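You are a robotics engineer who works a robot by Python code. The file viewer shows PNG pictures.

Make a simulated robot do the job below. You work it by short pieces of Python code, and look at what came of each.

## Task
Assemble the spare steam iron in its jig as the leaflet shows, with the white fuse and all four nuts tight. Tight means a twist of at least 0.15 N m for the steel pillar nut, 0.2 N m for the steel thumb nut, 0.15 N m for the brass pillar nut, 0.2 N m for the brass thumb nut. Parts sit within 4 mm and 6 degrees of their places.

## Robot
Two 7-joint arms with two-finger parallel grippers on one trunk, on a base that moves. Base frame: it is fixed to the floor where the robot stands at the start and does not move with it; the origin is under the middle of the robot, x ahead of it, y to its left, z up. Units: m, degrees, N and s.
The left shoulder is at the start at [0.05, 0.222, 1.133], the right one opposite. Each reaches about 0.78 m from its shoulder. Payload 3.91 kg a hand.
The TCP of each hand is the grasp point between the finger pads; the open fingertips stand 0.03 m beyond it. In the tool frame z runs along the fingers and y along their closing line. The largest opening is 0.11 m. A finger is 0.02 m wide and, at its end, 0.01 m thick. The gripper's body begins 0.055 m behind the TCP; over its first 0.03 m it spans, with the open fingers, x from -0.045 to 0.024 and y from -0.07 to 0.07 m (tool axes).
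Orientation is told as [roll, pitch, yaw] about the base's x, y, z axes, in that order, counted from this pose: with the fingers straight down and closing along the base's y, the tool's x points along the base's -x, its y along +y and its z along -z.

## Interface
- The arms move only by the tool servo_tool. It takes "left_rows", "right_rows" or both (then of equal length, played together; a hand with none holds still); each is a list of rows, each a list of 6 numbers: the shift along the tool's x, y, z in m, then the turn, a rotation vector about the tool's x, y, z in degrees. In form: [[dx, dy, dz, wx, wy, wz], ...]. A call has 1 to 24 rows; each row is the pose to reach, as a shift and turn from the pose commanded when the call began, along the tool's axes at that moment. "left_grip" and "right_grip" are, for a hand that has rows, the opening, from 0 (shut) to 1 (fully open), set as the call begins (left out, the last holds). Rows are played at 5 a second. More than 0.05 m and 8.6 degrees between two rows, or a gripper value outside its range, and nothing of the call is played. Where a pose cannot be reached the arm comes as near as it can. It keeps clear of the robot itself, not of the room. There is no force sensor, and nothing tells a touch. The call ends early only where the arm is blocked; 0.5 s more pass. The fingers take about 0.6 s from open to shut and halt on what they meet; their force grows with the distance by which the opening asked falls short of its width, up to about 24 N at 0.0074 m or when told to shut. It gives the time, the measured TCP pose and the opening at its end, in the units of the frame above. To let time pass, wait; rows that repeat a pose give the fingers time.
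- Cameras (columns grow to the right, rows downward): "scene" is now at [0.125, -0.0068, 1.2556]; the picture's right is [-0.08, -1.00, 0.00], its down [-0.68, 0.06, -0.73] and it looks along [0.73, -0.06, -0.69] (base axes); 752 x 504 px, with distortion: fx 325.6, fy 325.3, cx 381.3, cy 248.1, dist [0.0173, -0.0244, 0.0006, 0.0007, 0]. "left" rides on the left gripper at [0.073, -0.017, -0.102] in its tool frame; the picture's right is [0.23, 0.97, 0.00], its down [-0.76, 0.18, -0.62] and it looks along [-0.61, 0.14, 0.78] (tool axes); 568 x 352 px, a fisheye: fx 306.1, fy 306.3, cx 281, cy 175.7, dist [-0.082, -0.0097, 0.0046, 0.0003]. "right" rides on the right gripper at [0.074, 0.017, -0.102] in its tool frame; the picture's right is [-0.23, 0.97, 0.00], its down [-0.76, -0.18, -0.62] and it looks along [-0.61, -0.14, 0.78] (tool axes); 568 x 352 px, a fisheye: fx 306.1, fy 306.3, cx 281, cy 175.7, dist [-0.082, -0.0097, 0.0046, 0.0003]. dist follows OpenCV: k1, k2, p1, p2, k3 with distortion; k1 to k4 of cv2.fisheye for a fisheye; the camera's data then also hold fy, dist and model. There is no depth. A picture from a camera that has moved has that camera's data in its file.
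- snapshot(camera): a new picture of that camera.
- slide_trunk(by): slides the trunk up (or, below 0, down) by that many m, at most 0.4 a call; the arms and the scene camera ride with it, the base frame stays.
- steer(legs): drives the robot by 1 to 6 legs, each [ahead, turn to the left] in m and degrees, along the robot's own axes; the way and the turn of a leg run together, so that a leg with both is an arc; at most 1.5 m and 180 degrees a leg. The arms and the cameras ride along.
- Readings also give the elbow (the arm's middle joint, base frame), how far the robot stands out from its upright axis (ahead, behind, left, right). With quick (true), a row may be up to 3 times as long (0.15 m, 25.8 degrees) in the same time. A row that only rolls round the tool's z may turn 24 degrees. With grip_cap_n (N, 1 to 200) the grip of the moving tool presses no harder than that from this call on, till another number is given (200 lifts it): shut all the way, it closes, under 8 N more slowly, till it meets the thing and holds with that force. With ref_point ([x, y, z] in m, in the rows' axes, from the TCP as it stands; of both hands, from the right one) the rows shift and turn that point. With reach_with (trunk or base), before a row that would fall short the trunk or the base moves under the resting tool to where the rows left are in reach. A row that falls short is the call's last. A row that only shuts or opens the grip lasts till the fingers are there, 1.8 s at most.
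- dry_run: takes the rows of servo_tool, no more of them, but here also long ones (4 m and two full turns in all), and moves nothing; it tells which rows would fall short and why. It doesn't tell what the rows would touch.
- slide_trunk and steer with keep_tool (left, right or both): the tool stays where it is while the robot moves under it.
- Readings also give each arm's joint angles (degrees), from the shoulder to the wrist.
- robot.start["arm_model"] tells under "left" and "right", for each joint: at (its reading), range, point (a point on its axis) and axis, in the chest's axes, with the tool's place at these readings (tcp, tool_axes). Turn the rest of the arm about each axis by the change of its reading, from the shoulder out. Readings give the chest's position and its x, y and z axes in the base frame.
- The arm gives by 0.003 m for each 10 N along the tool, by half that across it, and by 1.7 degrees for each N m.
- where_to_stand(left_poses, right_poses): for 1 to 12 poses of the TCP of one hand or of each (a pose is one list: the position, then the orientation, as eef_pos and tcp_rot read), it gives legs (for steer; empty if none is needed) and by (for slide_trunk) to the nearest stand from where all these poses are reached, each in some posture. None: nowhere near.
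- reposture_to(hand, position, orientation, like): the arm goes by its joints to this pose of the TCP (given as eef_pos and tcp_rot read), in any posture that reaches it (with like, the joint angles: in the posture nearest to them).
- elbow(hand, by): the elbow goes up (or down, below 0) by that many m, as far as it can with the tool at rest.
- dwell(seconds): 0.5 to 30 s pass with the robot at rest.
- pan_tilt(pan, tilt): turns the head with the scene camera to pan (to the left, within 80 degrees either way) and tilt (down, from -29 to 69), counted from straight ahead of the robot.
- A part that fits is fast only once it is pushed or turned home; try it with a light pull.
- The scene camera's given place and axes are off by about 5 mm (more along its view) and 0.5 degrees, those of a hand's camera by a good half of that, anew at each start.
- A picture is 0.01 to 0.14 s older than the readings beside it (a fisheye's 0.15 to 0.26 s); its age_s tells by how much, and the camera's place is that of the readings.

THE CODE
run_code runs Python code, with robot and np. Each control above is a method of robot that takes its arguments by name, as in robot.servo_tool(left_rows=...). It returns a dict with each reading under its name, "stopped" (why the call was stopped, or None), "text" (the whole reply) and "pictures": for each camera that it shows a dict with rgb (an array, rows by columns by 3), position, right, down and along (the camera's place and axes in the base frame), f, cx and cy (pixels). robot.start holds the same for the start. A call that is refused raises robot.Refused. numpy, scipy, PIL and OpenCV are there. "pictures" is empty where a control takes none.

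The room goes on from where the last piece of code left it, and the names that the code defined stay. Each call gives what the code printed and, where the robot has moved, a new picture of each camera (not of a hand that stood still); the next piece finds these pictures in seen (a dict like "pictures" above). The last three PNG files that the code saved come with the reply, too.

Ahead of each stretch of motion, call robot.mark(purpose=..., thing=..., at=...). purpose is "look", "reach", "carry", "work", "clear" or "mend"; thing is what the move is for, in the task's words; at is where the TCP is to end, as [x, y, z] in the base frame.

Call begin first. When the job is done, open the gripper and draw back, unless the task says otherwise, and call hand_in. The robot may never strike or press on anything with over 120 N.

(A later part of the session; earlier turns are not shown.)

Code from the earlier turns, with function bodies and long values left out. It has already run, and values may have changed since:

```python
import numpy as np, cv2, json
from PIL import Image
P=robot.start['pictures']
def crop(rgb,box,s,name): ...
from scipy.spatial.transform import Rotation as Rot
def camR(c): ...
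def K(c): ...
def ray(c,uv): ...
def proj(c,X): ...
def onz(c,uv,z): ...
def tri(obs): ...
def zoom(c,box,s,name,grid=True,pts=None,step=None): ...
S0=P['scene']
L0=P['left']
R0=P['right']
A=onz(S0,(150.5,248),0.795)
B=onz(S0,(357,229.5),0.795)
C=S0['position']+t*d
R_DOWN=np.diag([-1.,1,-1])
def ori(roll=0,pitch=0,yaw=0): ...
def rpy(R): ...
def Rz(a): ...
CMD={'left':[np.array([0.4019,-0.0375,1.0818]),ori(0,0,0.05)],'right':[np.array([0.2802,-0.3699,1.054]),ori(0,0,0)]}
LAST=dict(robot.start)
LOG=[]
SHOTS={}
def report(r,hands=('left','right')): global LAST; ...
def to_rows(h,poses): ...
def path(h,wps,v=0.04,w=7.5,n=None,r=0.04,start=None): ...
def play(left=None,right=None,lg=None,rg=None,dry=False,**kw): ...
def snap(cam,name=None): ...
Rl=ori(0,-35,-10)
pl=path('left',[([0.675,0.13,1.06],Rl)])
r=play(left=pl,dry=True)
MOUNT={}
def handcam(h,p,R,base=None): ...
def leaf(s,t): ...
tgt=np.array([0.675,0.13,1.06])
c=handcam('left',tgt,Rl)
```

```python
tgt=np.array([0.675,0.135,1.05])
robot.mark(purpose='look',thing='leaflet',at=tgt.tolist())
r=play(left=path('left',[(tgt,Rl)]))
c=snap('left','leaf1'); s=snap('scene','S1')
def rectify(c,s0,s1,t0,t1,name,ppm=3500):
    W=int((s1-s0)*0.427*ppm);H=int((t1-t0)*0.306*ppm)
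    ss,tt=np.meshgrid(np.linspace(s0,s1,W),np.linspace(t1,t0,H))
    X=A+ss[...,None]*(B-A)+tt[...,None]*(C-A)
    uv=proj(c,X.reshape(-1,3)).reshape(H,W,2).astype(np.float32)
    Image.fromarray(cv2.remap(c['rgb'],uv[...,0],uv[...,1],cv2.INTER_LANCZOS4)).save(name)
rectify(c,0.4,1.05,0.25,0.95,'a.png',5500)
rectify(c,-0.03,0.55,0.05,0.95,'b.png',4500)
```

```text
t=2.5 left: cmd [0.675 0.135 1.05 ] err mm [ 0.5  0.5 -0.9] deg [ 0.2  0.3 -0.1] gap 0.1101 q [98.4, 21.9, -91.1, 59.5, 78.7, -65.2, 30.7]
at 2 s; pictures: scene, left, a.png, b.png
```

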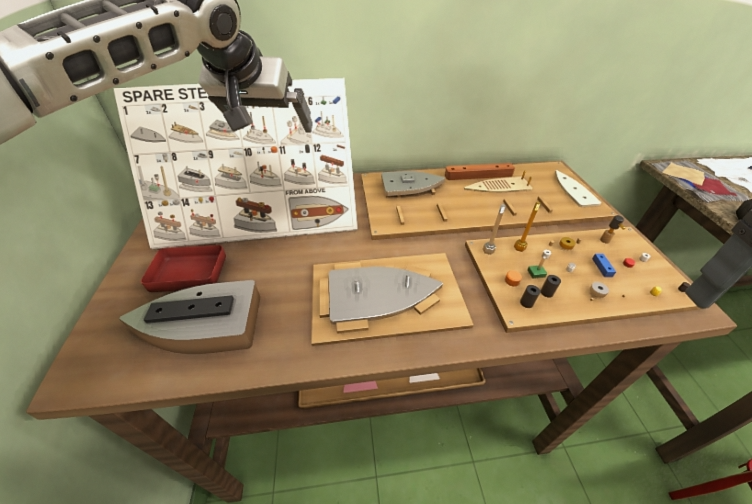

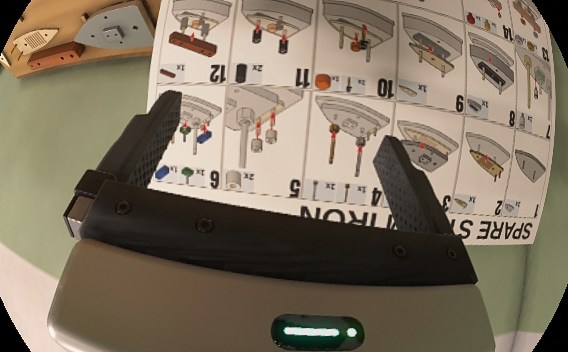

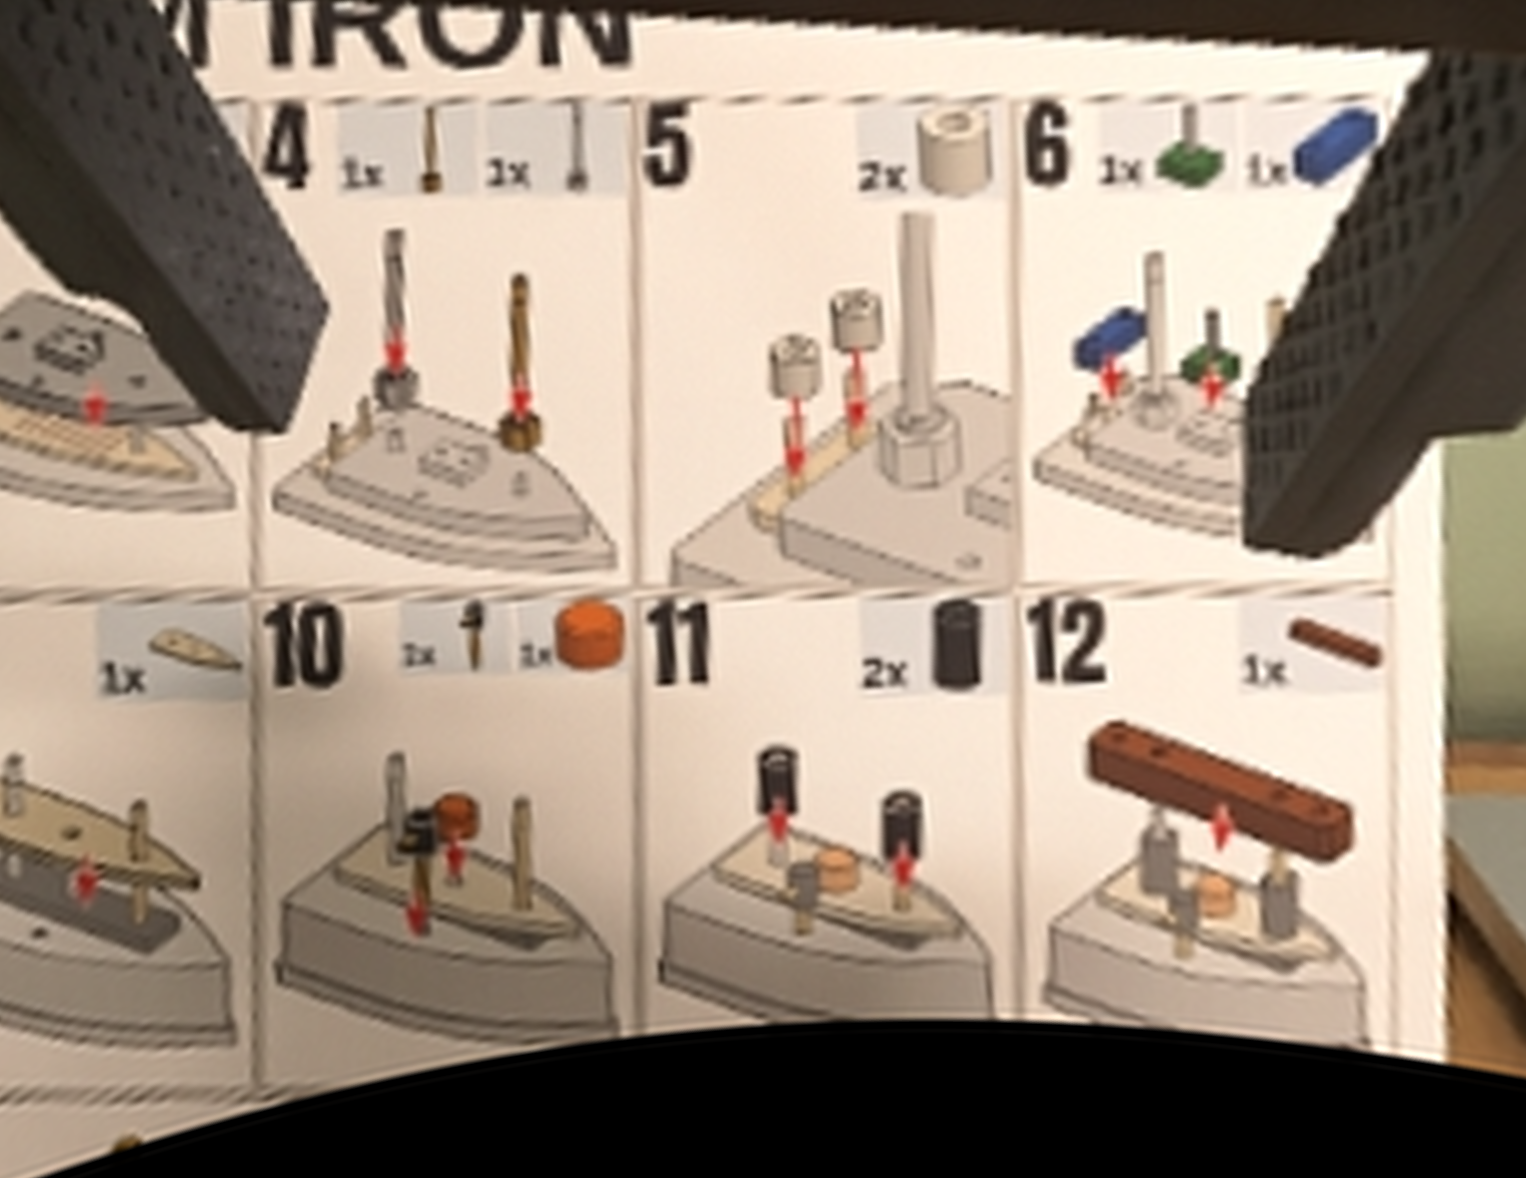

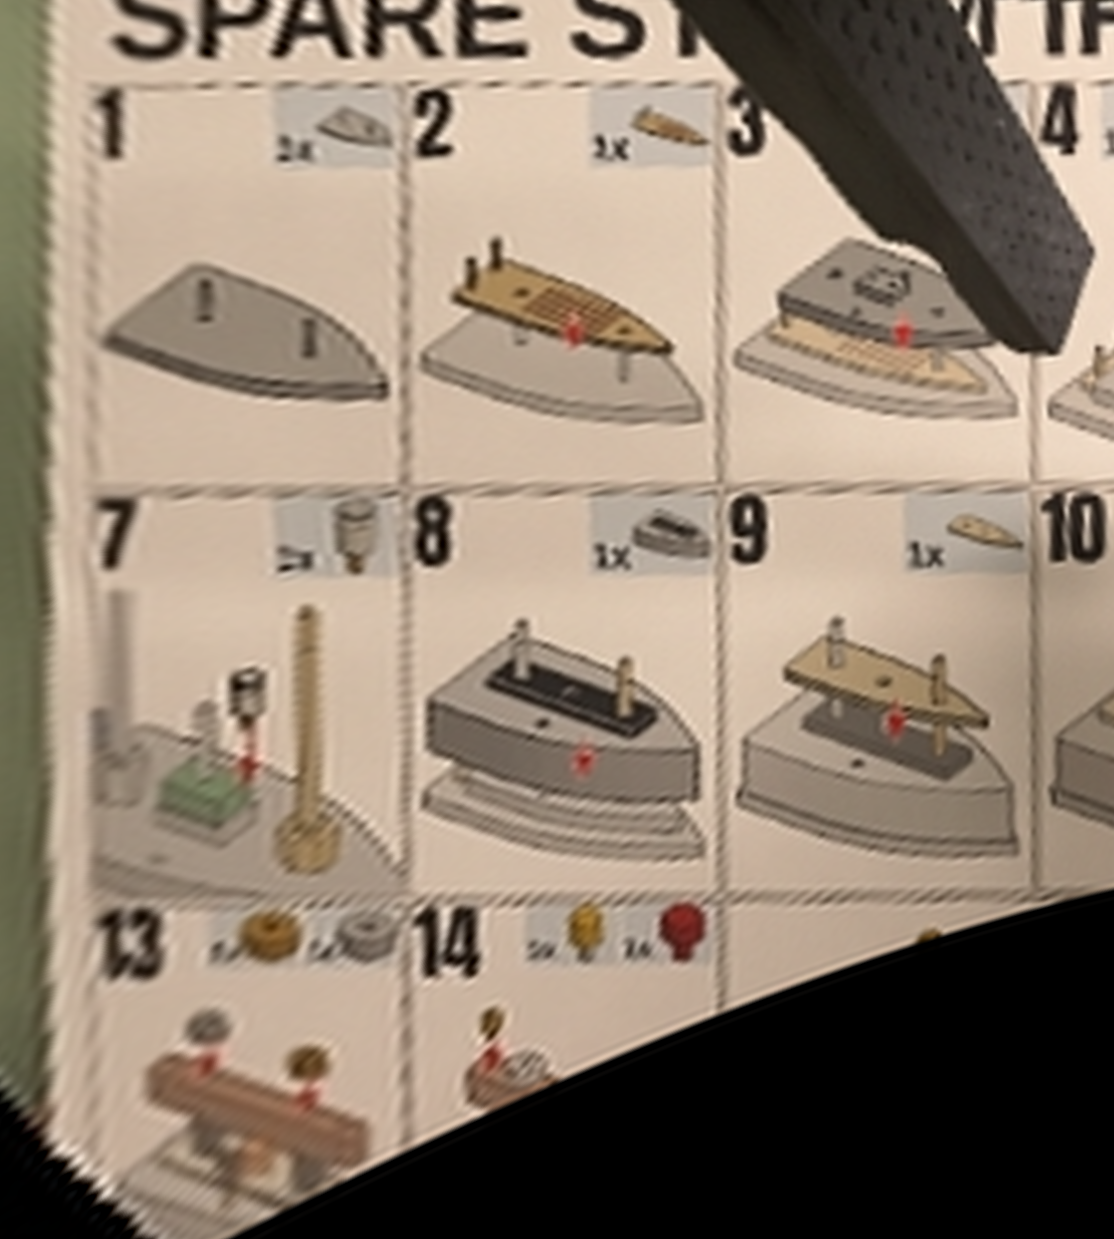

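```python
S1=SHOTS['S1']
rectify(S1,0,1.0,0,0.36,'a.png',3600)
zoom(S1,(370,150,610,230),6.5,'b.png')
zoom(SHOTS['leaf1'],(0,0,160,90),9,'c.png')
```

```text
at 2 s; pictures: a.png, b.png, c.png
```

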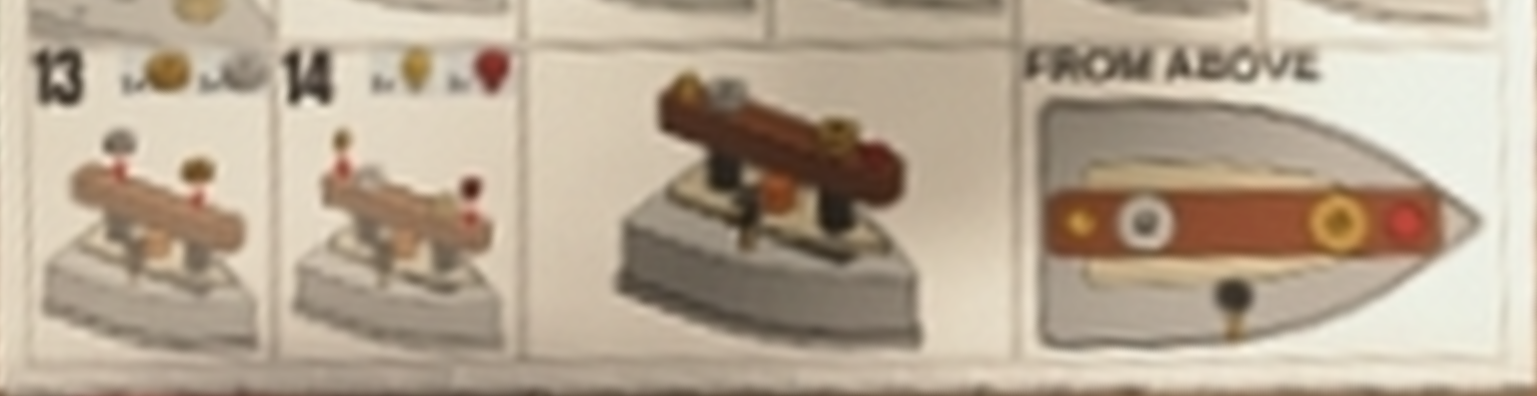

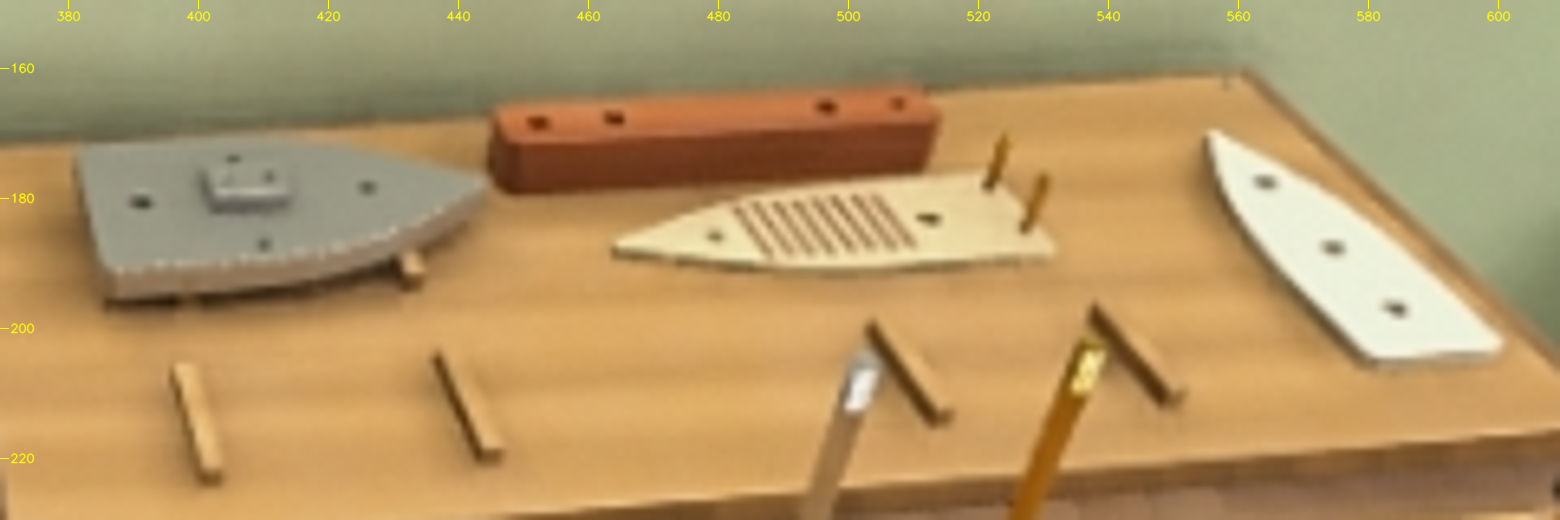

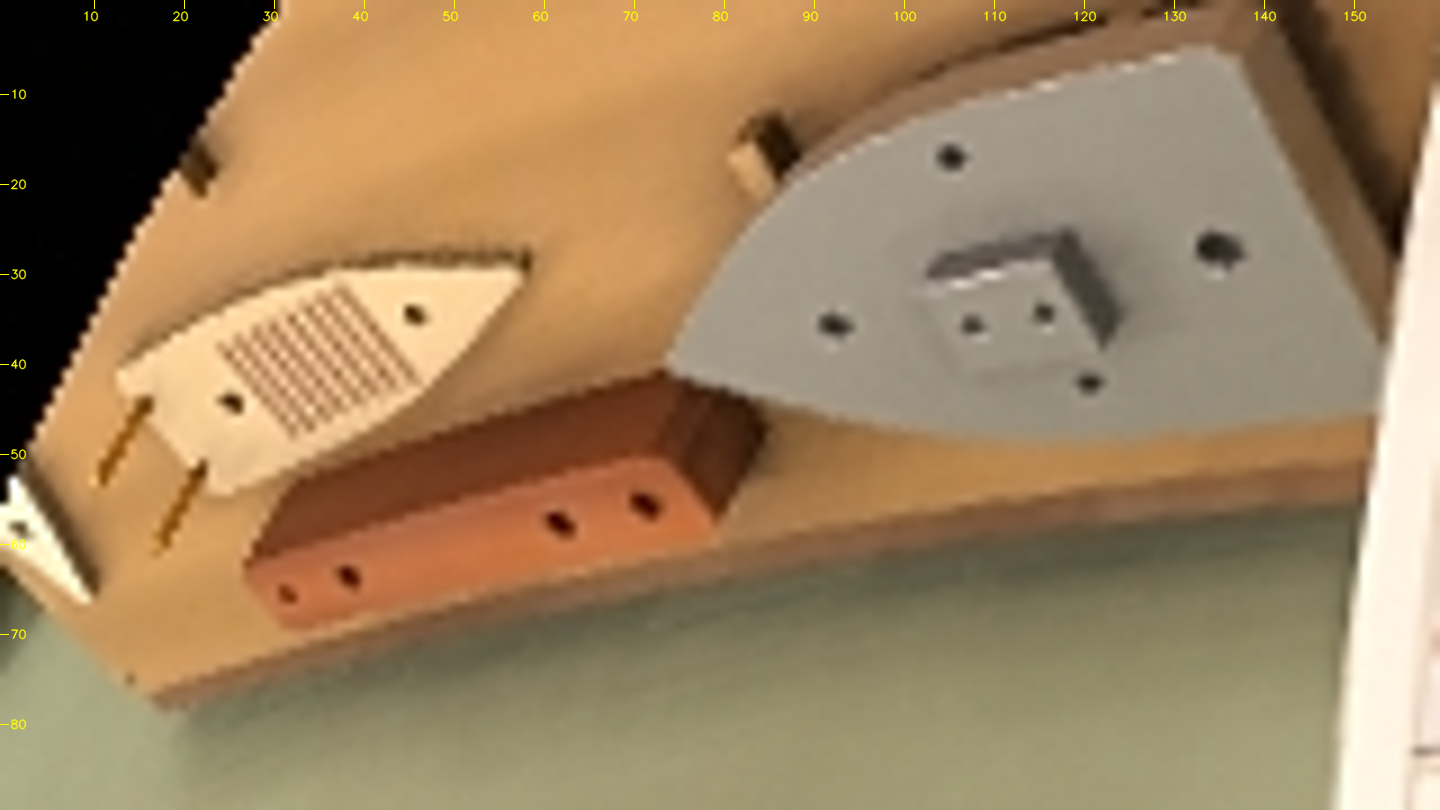

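```python
robot.mark(purpose='look',thing='room between the base and the table',at=CMD['right'][0].tolist())
r=robot.pan_tilt(pan=-4.6,tilt=69); print(r['text'])
s=snap('scene','Sdown'); zoom(s,(0,0,752,504),2,'a.png',step=50)
```

```text
time: 3.8
left_eef_pos: [0.6753, 0.1355, 1.0494]
left_tcp_rot: [0.2, -34.8, -10.1]
left_finger_gap: 0.1101
left_joint angles: [98.5, 21.9, -91.2, 59.7, 78.6, -65.2, 30.9]
left_elbow: [0.3294, 0.3163, 1.1754]
right_eef_pos: [0.2798, -0.3697, 1.0544]
right_tcp_rot: [0.1, 0.0, 0.0]
right_finger_gap: 0.1098
right_joint angles: [44.3, 96.1, -21.9, 127.5, -72.3, 104.9, -143.6]
right_elbow: [0.045, -0.5166, 1.1648]
trunk travel left (down, up): [-0.375, 0.107]
robot x, y, heading: [0.0024, -0.0017, 0.2]
stands out: [0.711, 0.293, 0.377, 0.584]
chest position: [0.0001, 0.0003, 1.1333]
chest axes: [[1.0, 0.0, 0.0], [0.0, 1.0, 0.0], [0.0, 0.0, 1.0]]
head pan, tilt: [-4.6, 68.7]
at 4 s; pictures: scene, a.png
```

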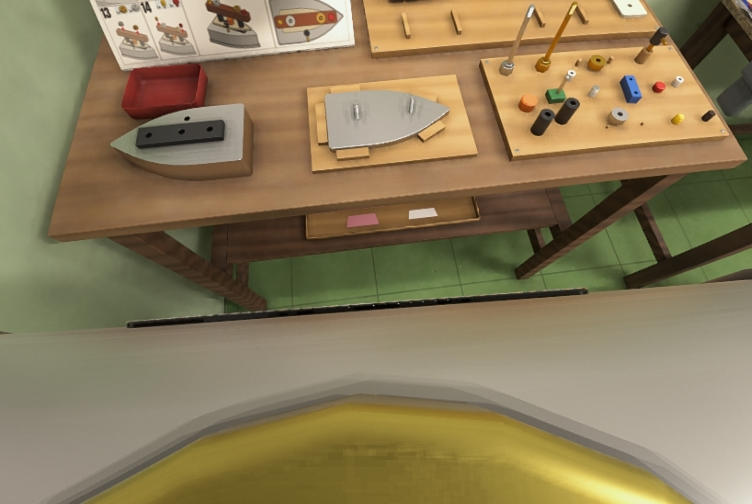

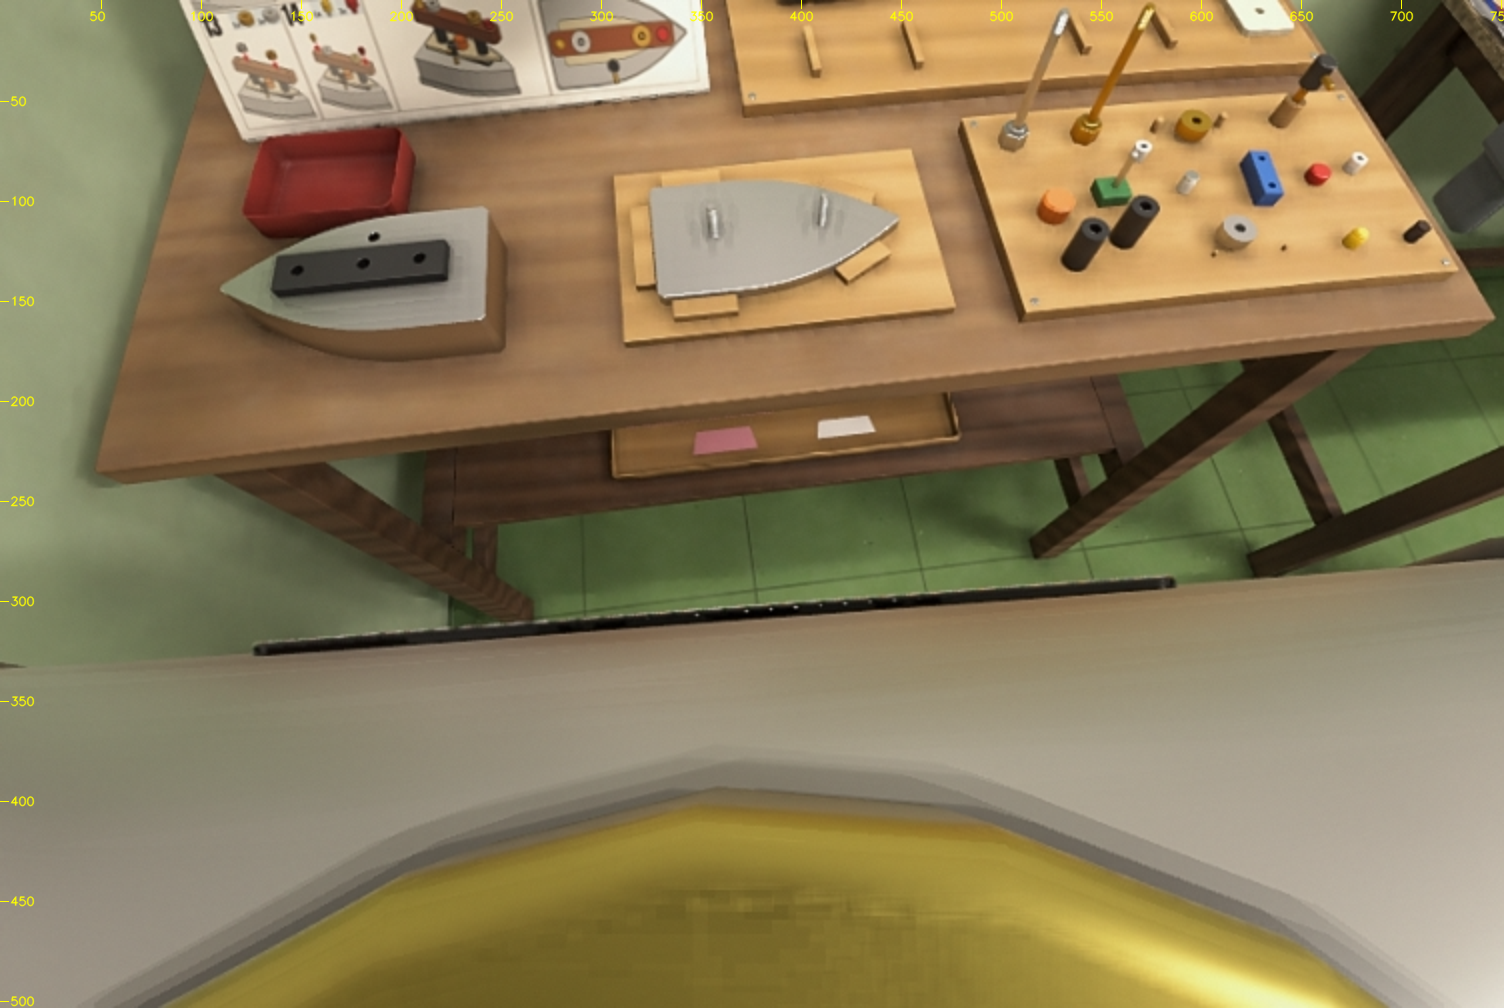

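```python
c=SHOTS['leaf1']; Rt=ori(0.2,-34.7,-10.1)
print(c['position'],Rl.T@(c['position']-CMD['left'][0]),Rot.from_matrix((Rl.T@camR(c))@MOUNT['left'][1].T).as_rotvec(degrees=True))
c2=snap('left'); print(c2['position'],c2['right'],c['right'])
Sd=SHOTS['Sdown'];print({k:v for k,v in Sd.items() if k!='rgb'})
Lf=SHOTS['leaf1']
for k,o in {'el rear':[(S1,(512.5,183)),(Lf,(25.3,44.2))],'el front':[(S1,(479.5,185.7)),(Lf,(45.6,34.4))],'cov rear':[(S1,(391,180.5)),(Lf,(135,27.2))],'cov front':[(S1,(426,178.3)),(Lf,(92.3,35.6))],'h1':[(S1,(464,167.6)),(Lf,(61.8,57.7))],'h2':[(S1,(496.5,165.8)),(Lf,(38.3,63.6))],'shell rear':[(S1,(217.6,303.3)),(L0,(445.8,125))],'shell front':[(S1,(158,309.3)),(L0,(483,137.2))]}.items(): print(k,*tri(o))
print('top plate',onz(S1,(564.3,177.5),.817),onz(S1,(584.2,197),.817))
print('studs',onz(S1,(356.5,290),.822),onz(S1,(407,286),.822))
AM=robot.start['arm_model']
def fk(h,q):
    m=AM[h];R=np.eye(3);t=np.zeros(3);pts=[];axs=[]
    for i in range(7):
        p=np.array(m['point'][i]);a=np.array(m['axis'][i]);a=a/np.linalg.norm(a)
        pts.append(R@p+t);axs.append(R@a)
        Ri=Rot.from_rotvec(a*np.radians(q[i]-m['at'][i])).as_matrix()
        t=R@(p-Ri@p)+t;R=R@Ri
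    return R@np.array(m['tcp'])+t,R@np.array(m['tool_axes']).T,np.array(pts),np.array(axs)
print(fk('left',LAST['left_joint angles'])[0]+[0,0,1.133])
```

```text
[0.5564 0.1388 1.091 ] [ 0.0727 -0.0169 -0.101 ] [-0.0292  0.2041  0.0493]
[0.5561 0.1386 1.0912] [-0.0144  0.9917 -0.1281] [-0.0128  0.9917 -0.1283]
{'position': array([ 0.0972, -0.0046,  1.2243]), 'right': array([-0.0804, -0.9968,  0.    ]), 'down': array([-0.9285,  0.0749, -0.3638]), 'along': array([ 0.3626, -0.0292, -0.9315]), 'f': 325.6, 'cx': 381.3, 'cy': 248.1, 'fy': 325.3, 'dist': array([ 0.0173, -0.0244,  0.0006,  0.0007,  0.    ]), 'model': 'radial', 'age_s': 0.036, 'cam': 'scene'}
el rear [ 0.8008 -0.3895  0.8173] [array([ 0.1, -0.2]), array([ 0.1, -0.2])]
el front [ 0.7943 -0.3036  0.8177] [array([ 0., -0.]), array([ 0., -0.])]
cov rear [ 0.8053 -0.0851  0.8364] [array([-0. ,  0.1]), array([-0.1,  0.2])]
cov front [ 0.8111 -0.1717  0.8347] [array([-0. ,  0.1]), array([-0.1,  0.1])]
h1 [ 0.8503 -0.2763  0.837 ] [array([-0. ,  0.1]), array([-0. ,  0.1])]
h2 [ 0.8521 -0.3613  0.8374] [array([-0.,  0.]), array([-0.,  0.])]
shell rear [0.4474 0.2147 0.8512] [array([2.3, 1.8]), array([1.8, 2.5])]
shell front [0.444  0.3018 0.849 ] [array([2.7, 2.3]), array([1.7, 2.7])]
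top plate [ 0.8153 -0.5303  0.817 ] [ 0.7276 -0.5346  0.817 ]
studs [0.4842 0.0067 0.822 ] [ 0.4861 -0.0807  0.822 ]
[0.6755 0.136  1.0484]
at 4 s; pictures: none, as the robot has not moved
```

```python
def ik(h,p,R,q0,reg=0.0,iters=60):
    rg=np.array(AM[h]['range']);q=np.array(q0,float);mid=rg.mean(1);half=(rg[:,1]-rg[:,0])/2
    for it in range(iters):
        P_,R_,pts,ax=fk(h,q)
        e=np.r_[p-P_,0.2*Rot.from_matrix(R@R_.T).as_rotvec()]
        J=np.r_[np.cross(ax,P_-pts).T,0.2*ax.T]
        Ji=J.T@np.linalg.inv(J@J.T+1e-5*np.eye(6))
        dq=Ji@e
        g=-((q-mid)/half)**5; g[6]=0
        dq+= (np.eye(7)-Ji@J)@g*reg
        n=np.abs(dq).max()
        if n>0.3:dq*=0.3/n
        q=q+np.degrees(dq); q[:6]=np.clip(q[:6],rg[:6,0],rg[:6,1])
    P_,R_,pts,ax=fk(h,q); q[6]=(q[6]+180)%360-180
    return q,np.linalg.norm(p-P_)+0.2*np.linalg.norm(Rot.from_matrix(R@R_.T).as_rotvec()),pts
def to_chest(p,R,st):
    x,y,th,z=st; return Rz(-th)@(np.array(p)-[x,y,z]),Rz(-th)@R
T={'elem':(.797,-.346,.845),'cover':(.808,-.128,.85),'handle':(.851,-.319,.85),'top':(.77,-.532,.845),'jig lo':(.485,-.037,.85),'jig hi':(.485,-.037,1.06),'pins':(.485,.04,.86),
'shell':(.446,.25,.86),'spacer':(.443,-.283,.86),'spacer hi':(.443,-.283,1.0),'steelp':(.565,-.25,.93),'steelp hi':(.565,-.25,1.0),'lamp':(.445,-.52,.845),'bead2':(.533,-.56,.845),'valve':(.59,-.53,.88),'thumb':(.457,-.418,.845)}
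q0=LAST['right_joint angles']
for st in[(.08,-.225,60,1.133),(.08,-.225,50,1.133),(.08,-.225,25,1.133)]:
    print(st)
    for k,p in T.items():
        q,e,pts=ik('right',*to_chest(p,ori(0,0,90),st),q0,reg=.5)
        print('  ',k,np.round(q),round(e,4),'elbow',np.round(Rz(st[2])@pts[3]+[st[0],st[1],st[3]],2))
```

```text
(0.08, -0.225, 60, 1.133)
   elem [ 23.  98. -57.  66. -68.  63. 116.] 0.0 elbow [ 0.55 -0.44  1.16]
   cover [ 73.  67. -83.  52. -90.  79. 135.] 0.0 elbow [ 0.59 -0.31  1.1 ]
   handle [ 55.  81. -69.  41. -83.  77. 109.] 0.0 elbow [ 0.58 -0.39  1.1 ]
   top [ 18. 106. -91.  55. -22.  53.  73.] 0.0 elbow [ 0.54 -0.46  1.19]
   jig lo [  73.   64.  -89.  119. -104.   81. -154.] 0.0 elbow [ 0.59 -0.3   1.09]
   jig hi [ 117.   63.  -98.  118.  -72.   99. -155.] 0.0 elbow [ 0.59 -0.3   1.2 ]
   pins [  82.   50.  -95.  104.  -98.   80. -155.] 0.0 elbow [ 0.59 -0.23  1.1 ]
   shell [  83.    3.  -94.   36.  -91.   81. -177.] 0.0 elbow [ 0.44 -0.04  1.09]
   spacer [  33.  124.  -82.  144. -120.   47. -164.] 0.1259 elbow [ 0.48 -0.49  1.26]
   spacer hi [ 77. 138. -61. 144. -68.  89. 172.] 0.114 elbow [ 0.38 -0.57  1.19]
   steelp [ 41. 121. -61. 133. -82.  64. 166.] 0.0 elbow [ 0.48 -0.5   1.24]
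   steelp hi [ 48. 125. -51. 132. -71.  77. 162.] 0.0 elbow [ 0.46 -0.51  1.25]
   lamp [  28.  140. -127.  129.  -23.    4.   56.] 0.0 elbow [ 0.42 -0.49  1.32]
   bead2 [  19.  131. -118.  110.    7.   19.   35.] 0.0 elbow [ 0.47 -0.47  1.3 ]
   valve [  16.  135. -104.  107.  -13.   27.   61.] 0.0 elbow [ 0.46 -0.46  1.32]
   thumb [  30.  139. -111.  143. -123.   19.  168.] 0.0001 elbow [ 0.42 -0.5   1.31]
(0.08, -0.225, 50, 1.133)
   elem [ 56.  80. -69.  61. -89.  77. 120.] 0.0 elbow [ 0.54 -0.47  1.1 ]
   cover [ 79.  46. -88.  35. -90.  80. 129.] 0.0 elbow [ 0.58 -0.29  1.09]
   handle [ 73.  63. -82.  30. -87.  80. 106.] 0.0 elbow [ 0.57 -0.38  1.09]
   top [ 23.  98. -64.  55. -58.  62.  91.] 0.0 elbow [ 0.51 -0.52  1.16]
   jig lo [  80.   49.  -96.  110. -101.   80. -157.] 0.0 elbow [ 0.58 -0.31  1.09]
   jig hi [ 117.   48. -101.  109.  -70.   93. -160.] 0.0 elbow [ 0.56 -0.31  1.23]
   pins [  85.   35.  -98.   94.  -95.   79. -160.] 0.0 elbow [ 0.56 -0.23  1.11]
   shell [ 81. -23. -88.   2. -96.  82. 165.] 0.0225 elbow [ 0.35 -0.04  1.09]
   spacer [  17.  107.  -53.  144. -113.   59. -163.] 0.0734 elbow [ 0.5  -0.52  1.21]
   spacer hi [ 47. 122. -37. 144. -67.  78. 179.] 0.0831 elbow [ 0.42 -0.57  1.25]
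   steelp [  8. 112. -23. 128. -81.  65. 170.] 0.0 elbow [ 0.5  -0.51  1.24]
   steelp hi [ 16. 117. -19. 127. -69.  74. 165.] 0.0 elbow [ 0.48 -0.51  1.26]
   lamp [  10.  134. -104.  133.  -70.    0.  110.] 0.0 elbow [ 0.43 -0.51  1.32]
   bead2 [ 17. 130. -98. 114. -33.  18.  77.] 0.0 elbow [ 0.43 -0.52  1.3 ]
   valve [ 29. 131. -89. 109. -57.  38. 101.] 0.0 elbow [ 0.41 -0.55  1.29]
   thumb [  28.  130.  -92.  144. -116.   30.  168.] 0.0006 elbow [ 0.41 -0.55  1.29]
(0.08, -0.225, 25, 1.133)
   elem [ 79.  27. -86.  16. -92.  81. 104.] 0.0039 elbow [ 0.51 -0.4   1.08]
   cover [  79.    9.  -77.   20. -107.   84.  125.] 0.0858 elbow [ 0.5  -0.31  1.08]
   handle [  78.   26.  -73.   19. -108.   84.  107.] 0.0722 elbow [ 0.51 -0.39  1.08]
   top [ 76.  53. -85.  32. -89.  79.  94.] 0.0 elbow [ 0.49 -0.53  1.09]
   jig lo [  85.   12. -100.   84.  -94.   78. -172.] 0.0 elbow [ 0.5  -0.32  1.1 ]
   jig hi [ 114.   11. -101.   82.  -66.   88. -177.] 0.0 elbow [ 0.48 -0.33  1.25]
   pins [  84.   -4.  -98.   61.  -92.   80. -179.] 0.0 elbow [ 0.47 -0.24  1.1 ]
   shell [  79.  -17.  -88.   19. -103.   85.  174.] 0.3434 elbow [ 0.42 -0.19  1.08]
   spacer [  75.   61.  -93.  133. -107.   83. -172.] 0.0 elbow [ 0.47 -0.57  1.09]
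   spacer hi [ 108.   62.  -96.  135.  -77.   91. -172.] 0.0 elbow [ 0.46 -0.57  1.18]
   steelp [ 93.  53. -97. 107. -89.  85. 169.] 0.0 elbow [ 0.49 -0.53  1.14]
   steelp hi [106.  52. -99. 106. -80.  90. 168.] 0.0 elbow [ 0.49 -0.53  1.18]
   lamp [ 23. 115. -64. 133. -99.  46. 143.] 0.0 elbow [ 0.3  -0.67  1.24]
   bead2 [ 19. 107. -54. 111. -85.  53. 124.] 0.0 elbow [ 0.33 -0.67  1.21]
   valve [ 16.  96. -33. 103. -88.  72. 125.] 0.0 elbow [ 0.35 -0.67  1.16]
   thumb [  19.   92.  -45.  136. -108.   71.  162.] 0.0 elbow [ 0.36 -0.67  1.14]
at 4 s; pictures: none, as the robot has not moved
```

```python
print('wall',onz(Sd,(225,305),0),onz(S0,(190,503),0),onz(S0,(194,485),0))
print('other table leg',onz(Sd,(630,287),0),'table corner',onz(Sd,(48,235),.797),onz(Sd,(746,159),.797))
zoom(R0,(0,0,284,352),4,'a.png',step=40)
zoom(L0,(384,0,568,352),4,'b.png',step=40)
for z in(0,.45,.8): print(z,onz(R0,(140,32),z),onz(R0,(95,50),z),onz(R0,(70,5),z))
```

```text
wall [0.3916 0.5631 0.    ] [0.3597 0.5664 0.    ] [0.4073 0.5685 0.    ]
other table leg [ 0.3371 -0.9831  0.    ] table corner [0.323  0.4618 0.797 ] [ 0.371 -0.618  0.797]
0 [ 0.2407 -0.9529  0.    ] [ 0.2147 -1.2086  0.    ] [-0.0829 -1.271   0.    ]
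0.45 [ 0.2274 -0.7195  0.45  ] [ 0.2115 -0.8757  0.45  ] [ 0.0298 -0.9139  0.45  ]
0.8 [ 0.2171 -0.538   0.8   ] [ 0.2091 -0.6168  0.8   ] [ 0.1174 -0.636   0.8   ]
at 4 s; pictures: a.png, b.png
```

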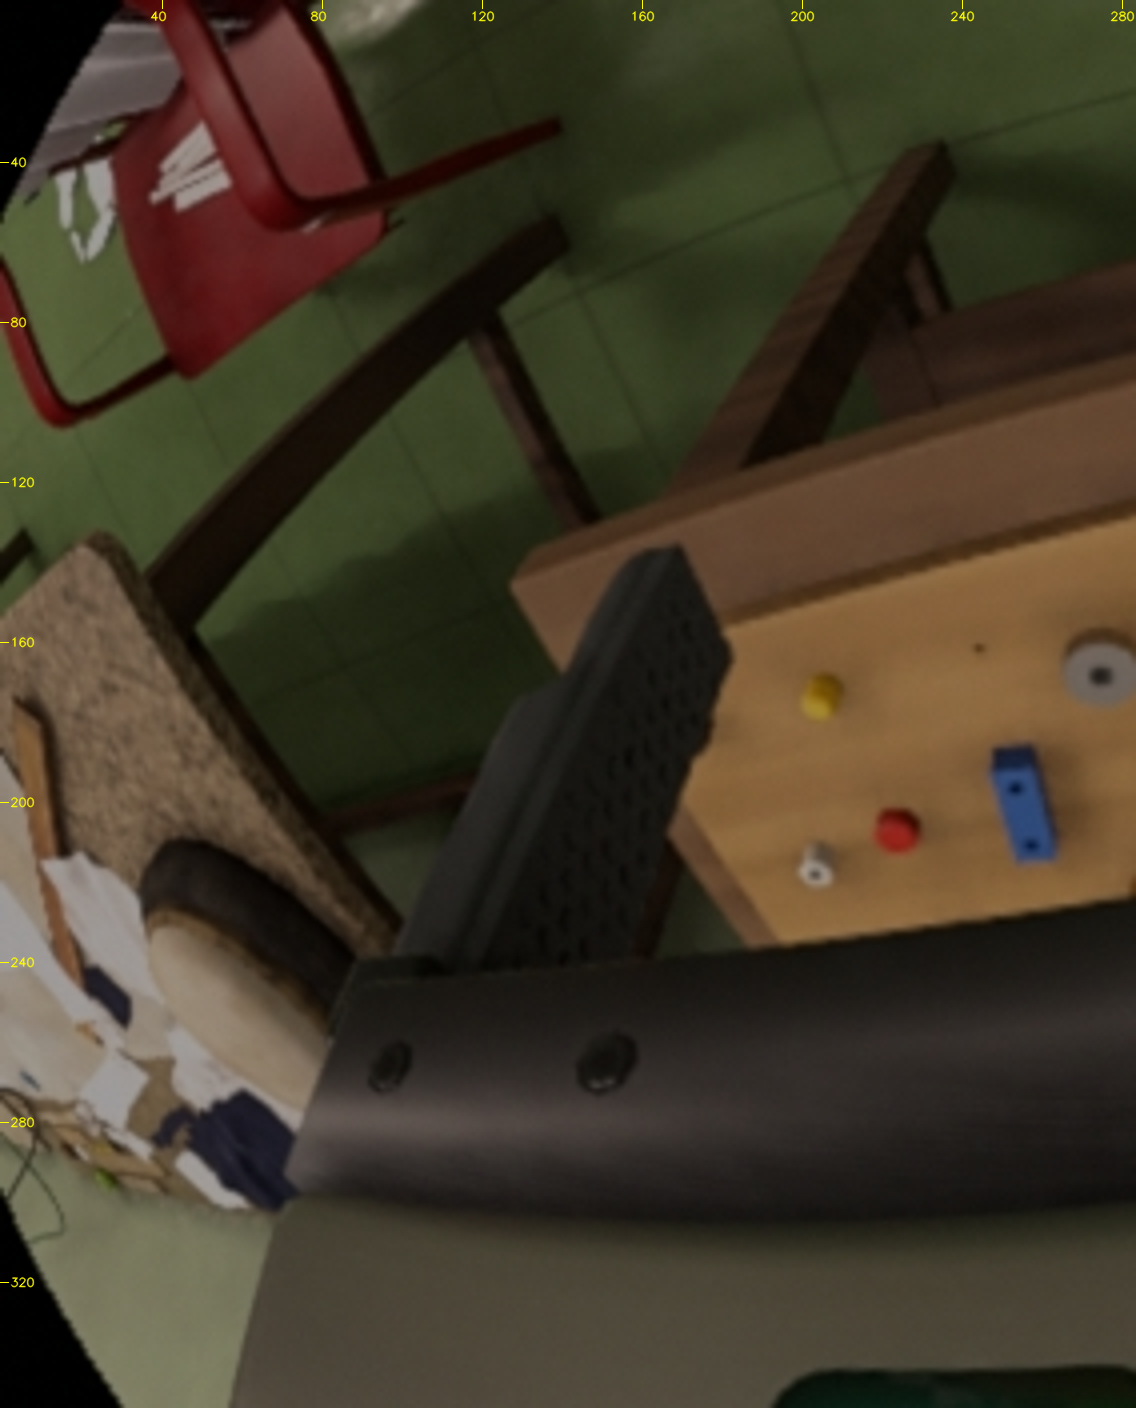

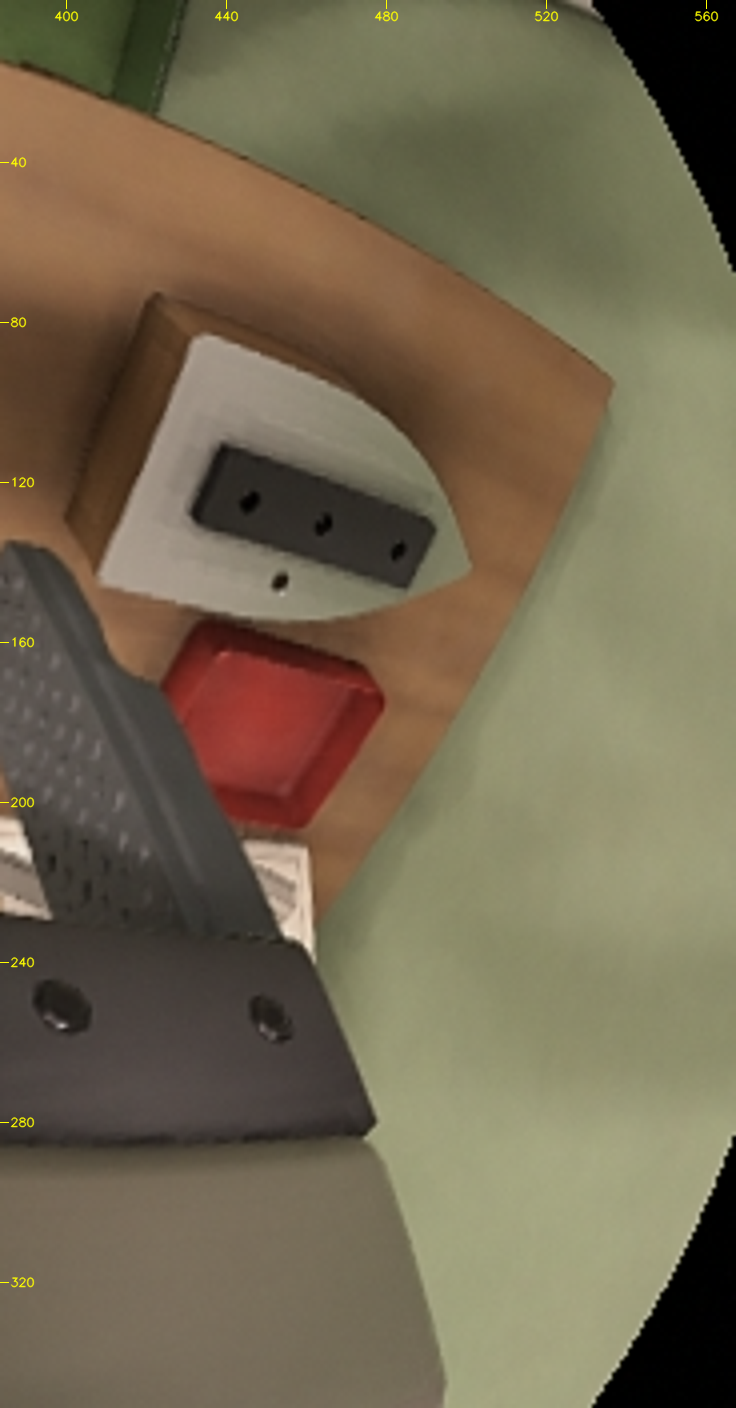

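```python
MOUNT['left'][0]=np.array([0.073,-0.0167,-0.1015]); MOUNT['right'][0]=np.array([0.0737,0.017,-0.102])
def aim(h,campos,target,uv,roll=0):
    """tool pose that puts the camera at campos and the target at pixel uv, world up = picture down"""
    c=handcam(h,np.zeros(3),np.eye(3))
    a=ray(c,uv); b=ray(c,(uv[0]+5*np.sin(np.radians(roll)),uv[1]+5*np.cos(np.radians(roll))))-a; b-=a*(a@b); b/=np.linalg.norm(b)
    d=np.array(target)-campos; d/=np.linalg.norm(d); u=np.array([0,0,1.]); u-=d*(d@u); u/=np.linalg.norm(u)
    R=np.array([d,u,np.cross(d,u)]).T@np.array([a,b,np.cross(a,b)])
    return np.array(campos)-R@MOUNT[h][0],R
OBS=aim('left',np.array([0.275,0.045,0.935]),[0.485,-0.03,0.85],(445,115),roll=-10)
print(OBS[0],rpy(OBS[1]),'tip',OBS[0]+0.03*OBS[1][:,2],'wrist',OBS[0]-0.19*OBS[1][:,2])
c=handcam('left',*OBS)
for X in[(.485,.06,.82),(.485,-.14,.82),(.485,.007,.95),(.485,-.08,.95),(.44,.06,.82)]: print(X,proj(c,X))
ql=LAST['left_joint angles']
for st in[(.08,-.225,60,1.133),(.08,-.225,25,1.133)]:
    q,e,pts=ik('left',*to_chest(*OBS,st),ql,reg=.5); print(np.round(q),e,Rz(st[2])@pts[3]+[st[0],st[1],st[3]])
    print(to_chest(*OBS,st)[0],rpy(to_chest(*OBS,st)[1]))
```

```text
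[ 0.3592 -0.0487  0.9291] [-13.0778 -51.9031 -45.0173] tip [ 0.3707 -0.0698  0.9111] wrist [0.2867 0.0847 1.0433]
(0.485, 0.06, 0.82) [545.9747  98.2517]
(0.485, -0.14, 0.82) [345.1146  76.3082]
(0.485, 0.007, 0.95) [454.024 259.535]
(0.485, -0.08, 0.95) [357.258  224.5451]
(0.44, 0.06, 0.82) [547.2581  64.8987]
[ 58.   9. -72.  98.  95. -65. -35.] 5.381620219782847e-06 [0.0163 0.1635 0.98  ]
[ 0.2923 -0.1537 -0.2039] [ -13.0778  -51.9031 -105.0173]
[ 47.  54. -63. 130.  86. -48. -15.] 1.0046243108884926e-05 [0.0657 0.2677 1.0116]
[ 0.3275  0.0418 -0.2039] [-13.0778 -51.9031 -70.0173]
at 4 s; pictures: none, as the robot has not moved
```

```python
OBS=aim('left',np.array([0.268,0.04,0.935]),[0.485,-0.03,0.85],(428,115),roll=-10)
print(OBS[0],rpy(OBS[1]),'tip',OBS[0]+0.03*OBS[1][:,2])
pt,Rt=to_chest(OBS[0]+[0,0,0.1],OBS[1],(.08,-.225,60,0))
pl=path('left',[(pt,Rt)],v=0.045)
r=play(left=pl,dry=True)
if 'every row' in r['text']:
    robot.mark(purpose='clear',thing='leaflet',at=pt.tolist())
    r=play(left=pl,lg=0); print(r['stands out'],r['left_elbow'])
    r=robot.pan_tilt(pan=-40,tilt=45)
```

```text
[ 0.3598 -0.0462  0.9269] [-11.4379 -50.9439 -41.4933] tip [ 0.3729 -0.0658  0.9084]
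15 rows; every row is in reach
t=7.3 left: cmd [ 0.2947 -0.1529  1.0269] err mm [-1.1  1.  -0.4] deg [ 0.1  0.2 -0.2] gap 0.0 q [80.4, 11.9, -78.2, 103.7, 108.1, -55.5, -22.4]
[0.412, 0.293, 0.317, 0.584] [0.3438, 0.2634, 1.0886]
at 9 s; pictures: scene, left
```

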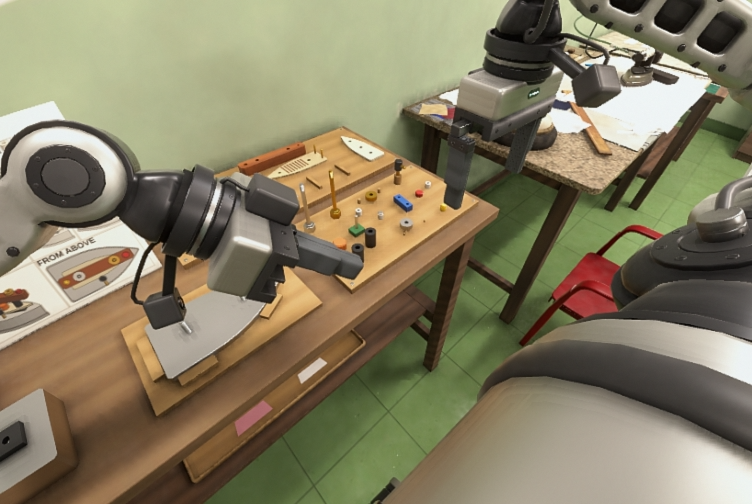

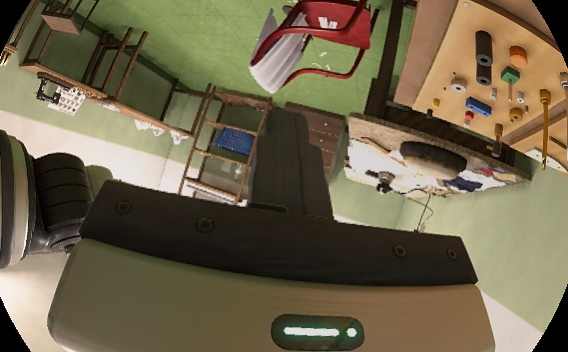

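```python
snap('left','L2'); snap('scene','S2')
robot.mark(purpose='reach',thing='heating element',at=[0.535,-0.167,1.054])
r=robot.steer(legs=[[0,108.4],[-0.237,0],[0,-48.4]]); print(r['text'])
```

```text
time: 17.2
left_eef_pos: [0.3528, -0.0535, 1.0273]
left_tcp_rot: [-11.6, -51.0, -42.9]
left_finger_gap: 0.0
left_joint angles: [80.4, 11.8, -78.2, 103.7, 107.8, -55.4, -22.2]
left_elbow: [0.0213, 0.2056, 1.0891]
right_eef_pos: [0.5307, -0.1797, 1.0534]
right_tcp_rot: [0.0, 0.0, 58.4]
right_finger_gap: 0.1098
right_joint angles: [45.3, 95.9, -22.6, 127.5, -72.3, 105.2, -143.5]
right_elbow: [0.5362, -0.4556, 1.1636]
trunk travel left (down, up): [-0.375, 0.107]
robot x, y, heading: [0.0696, -0.2254, 58.3]
stands out: [0.412, 0.293, 0.317, 0.584]
chest position: [0.0686, -0.2244, 1.133]
chest axes: [[0.5224, 0.8527, 0.0], [-0.8527, 0.5224, -0.0001], [-0.0001, 0.0001, 1.0]]
head pan, tilt: [-40.0, 45.1]
at 17 s; pictures: scene, right, left
```

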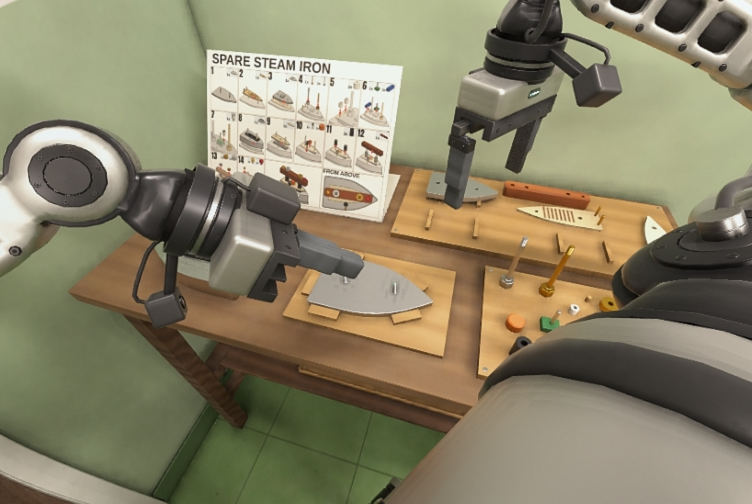

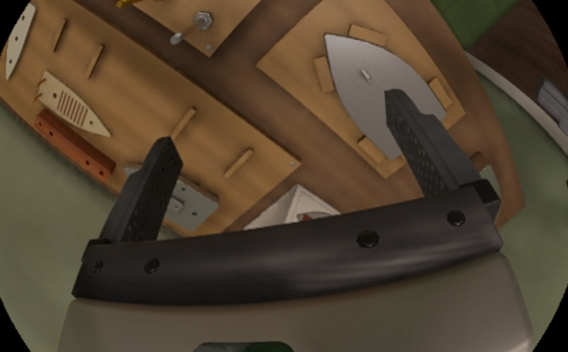

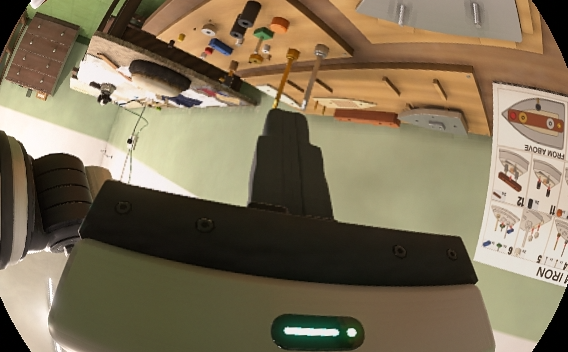

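```python
def rebase(old,new,hands=('left','right')):
    Rr=Rz(new[2]-old[2])
    for h in hands:
        CMD[h]=[Rr@(CMD[h][0]-[old[0],old[1],0])+[new[0],new[1],0],Rr@CMD[h][1]]
ST=(0.0688,-0.225,58.5); rebase((0,0,0),ST); report(r)
snap('left','L3'); snap('scene','S3'); snap('right','R3')
tg=np.array([0.795,-0.37,0.94])
pr=path('right',[([0.68,-0.28,1.03],ori(0,0,80)),(tg,ori(0,0,94))])
pl=path('left',[OBS],n=len(pr))
r=play(left=pl,right=pr,dry=True)
if 'every row' in r['text']:
    robot.mark(purpose='reach',thing='heating element',at=tg.tolist())
    r=play(left=pl,right=pr,rg=0.82); print(r['chest position'])
    snap('left','L4'); snap('scene','S4'); c=snap('right','R4'); zoom(c,(0,0,568,260),2.7,'a.png')
```

```text
t=17.2 left: cmd [ 0.3531 -0.0536  1.0269] err mm [-0.3  0.1  0.4] deg [-0.1  0.  -0. ] gap 0.0 q [80.4, 11.8, -78.2, 103.7, 107.8, -55.4, -22.2]
t=17.2 right: cmd [ 0.5306 -0.1794  1.054 ] err mm [ 0.1 -0.3 -0.6] deg [ 0.   0.  -0.1] gap 0.1098 q [45.3, 95.9, -22.6, 127.5, -72.3, 105.2, -143.5]
11 rows; right hand would fall short: row 4, 5, 6, 7, 8, 9, 10, 11 (row 4: joint 7 at its end (1 is at the shoulder); short by 0.035 m and 4.0 degrees; another posture of the arm reaches the last pose; with reach_with the robot looks for a place from which the rows are in reach)
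at 17 s; pictures: scene
```

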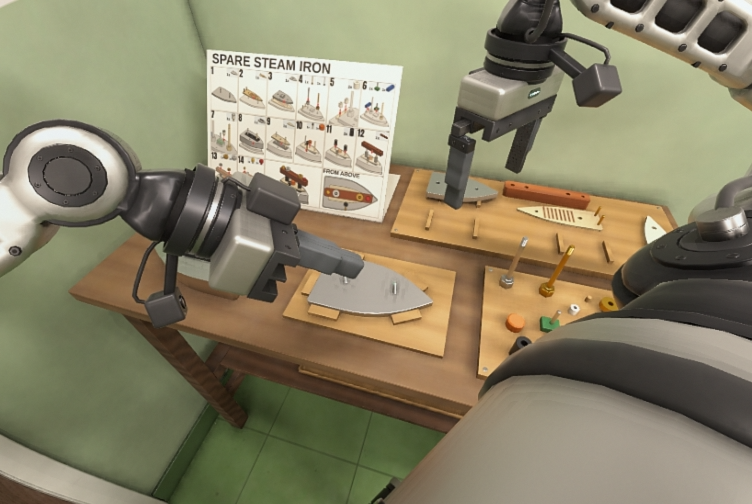

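```python
tg=np.array([0.795,-0.365,0.93])
pr=path('right',[([0.68,-0.28,1.03],ori(0,0,-15)),(tg,ori(0,0,-86))],w=8)
pl=path('left',[OBS],n=len(pr))
r=play(left=pl,right=pr,dry=True)
if 'every row' in r['text']:
    robot.mark(purpose='reach',thing='heating element',at=tg.tolist())
    r=play(left=pl,right=pr,rg=0.82); print(r['chest position'])
    snap('left','L4'); snap('scene','S4'); c=snap('right','R4'); zoom(c,(0,0,568,260),2.7,'a.png')
```

```text
20 rows; every row is in reach
t=21.5 left: cmd [ 0.3598 -0.0462  0.9269] err mm [-0.8  0.6 -0. ] deg [-0.1  0.1 -0.1] gap 0.0 q [69.9, 12.4, -85.5, 99.5, 101.0, -49.2, -30.5]
t=21.5 right: cmd [ 0.795 -0.365  0.93 ] err mm [-0.6 -0.2 -0.1] deg [-0.1  0.1 -0.1] gap 0.0901 q [32.0, 101.1, -51.2, 65.1, -73.3, 77.6, -69.6]
[0.0689, -0.2255, 1.1338]
at 22 s; pictures: scene, right, left, a.png
```

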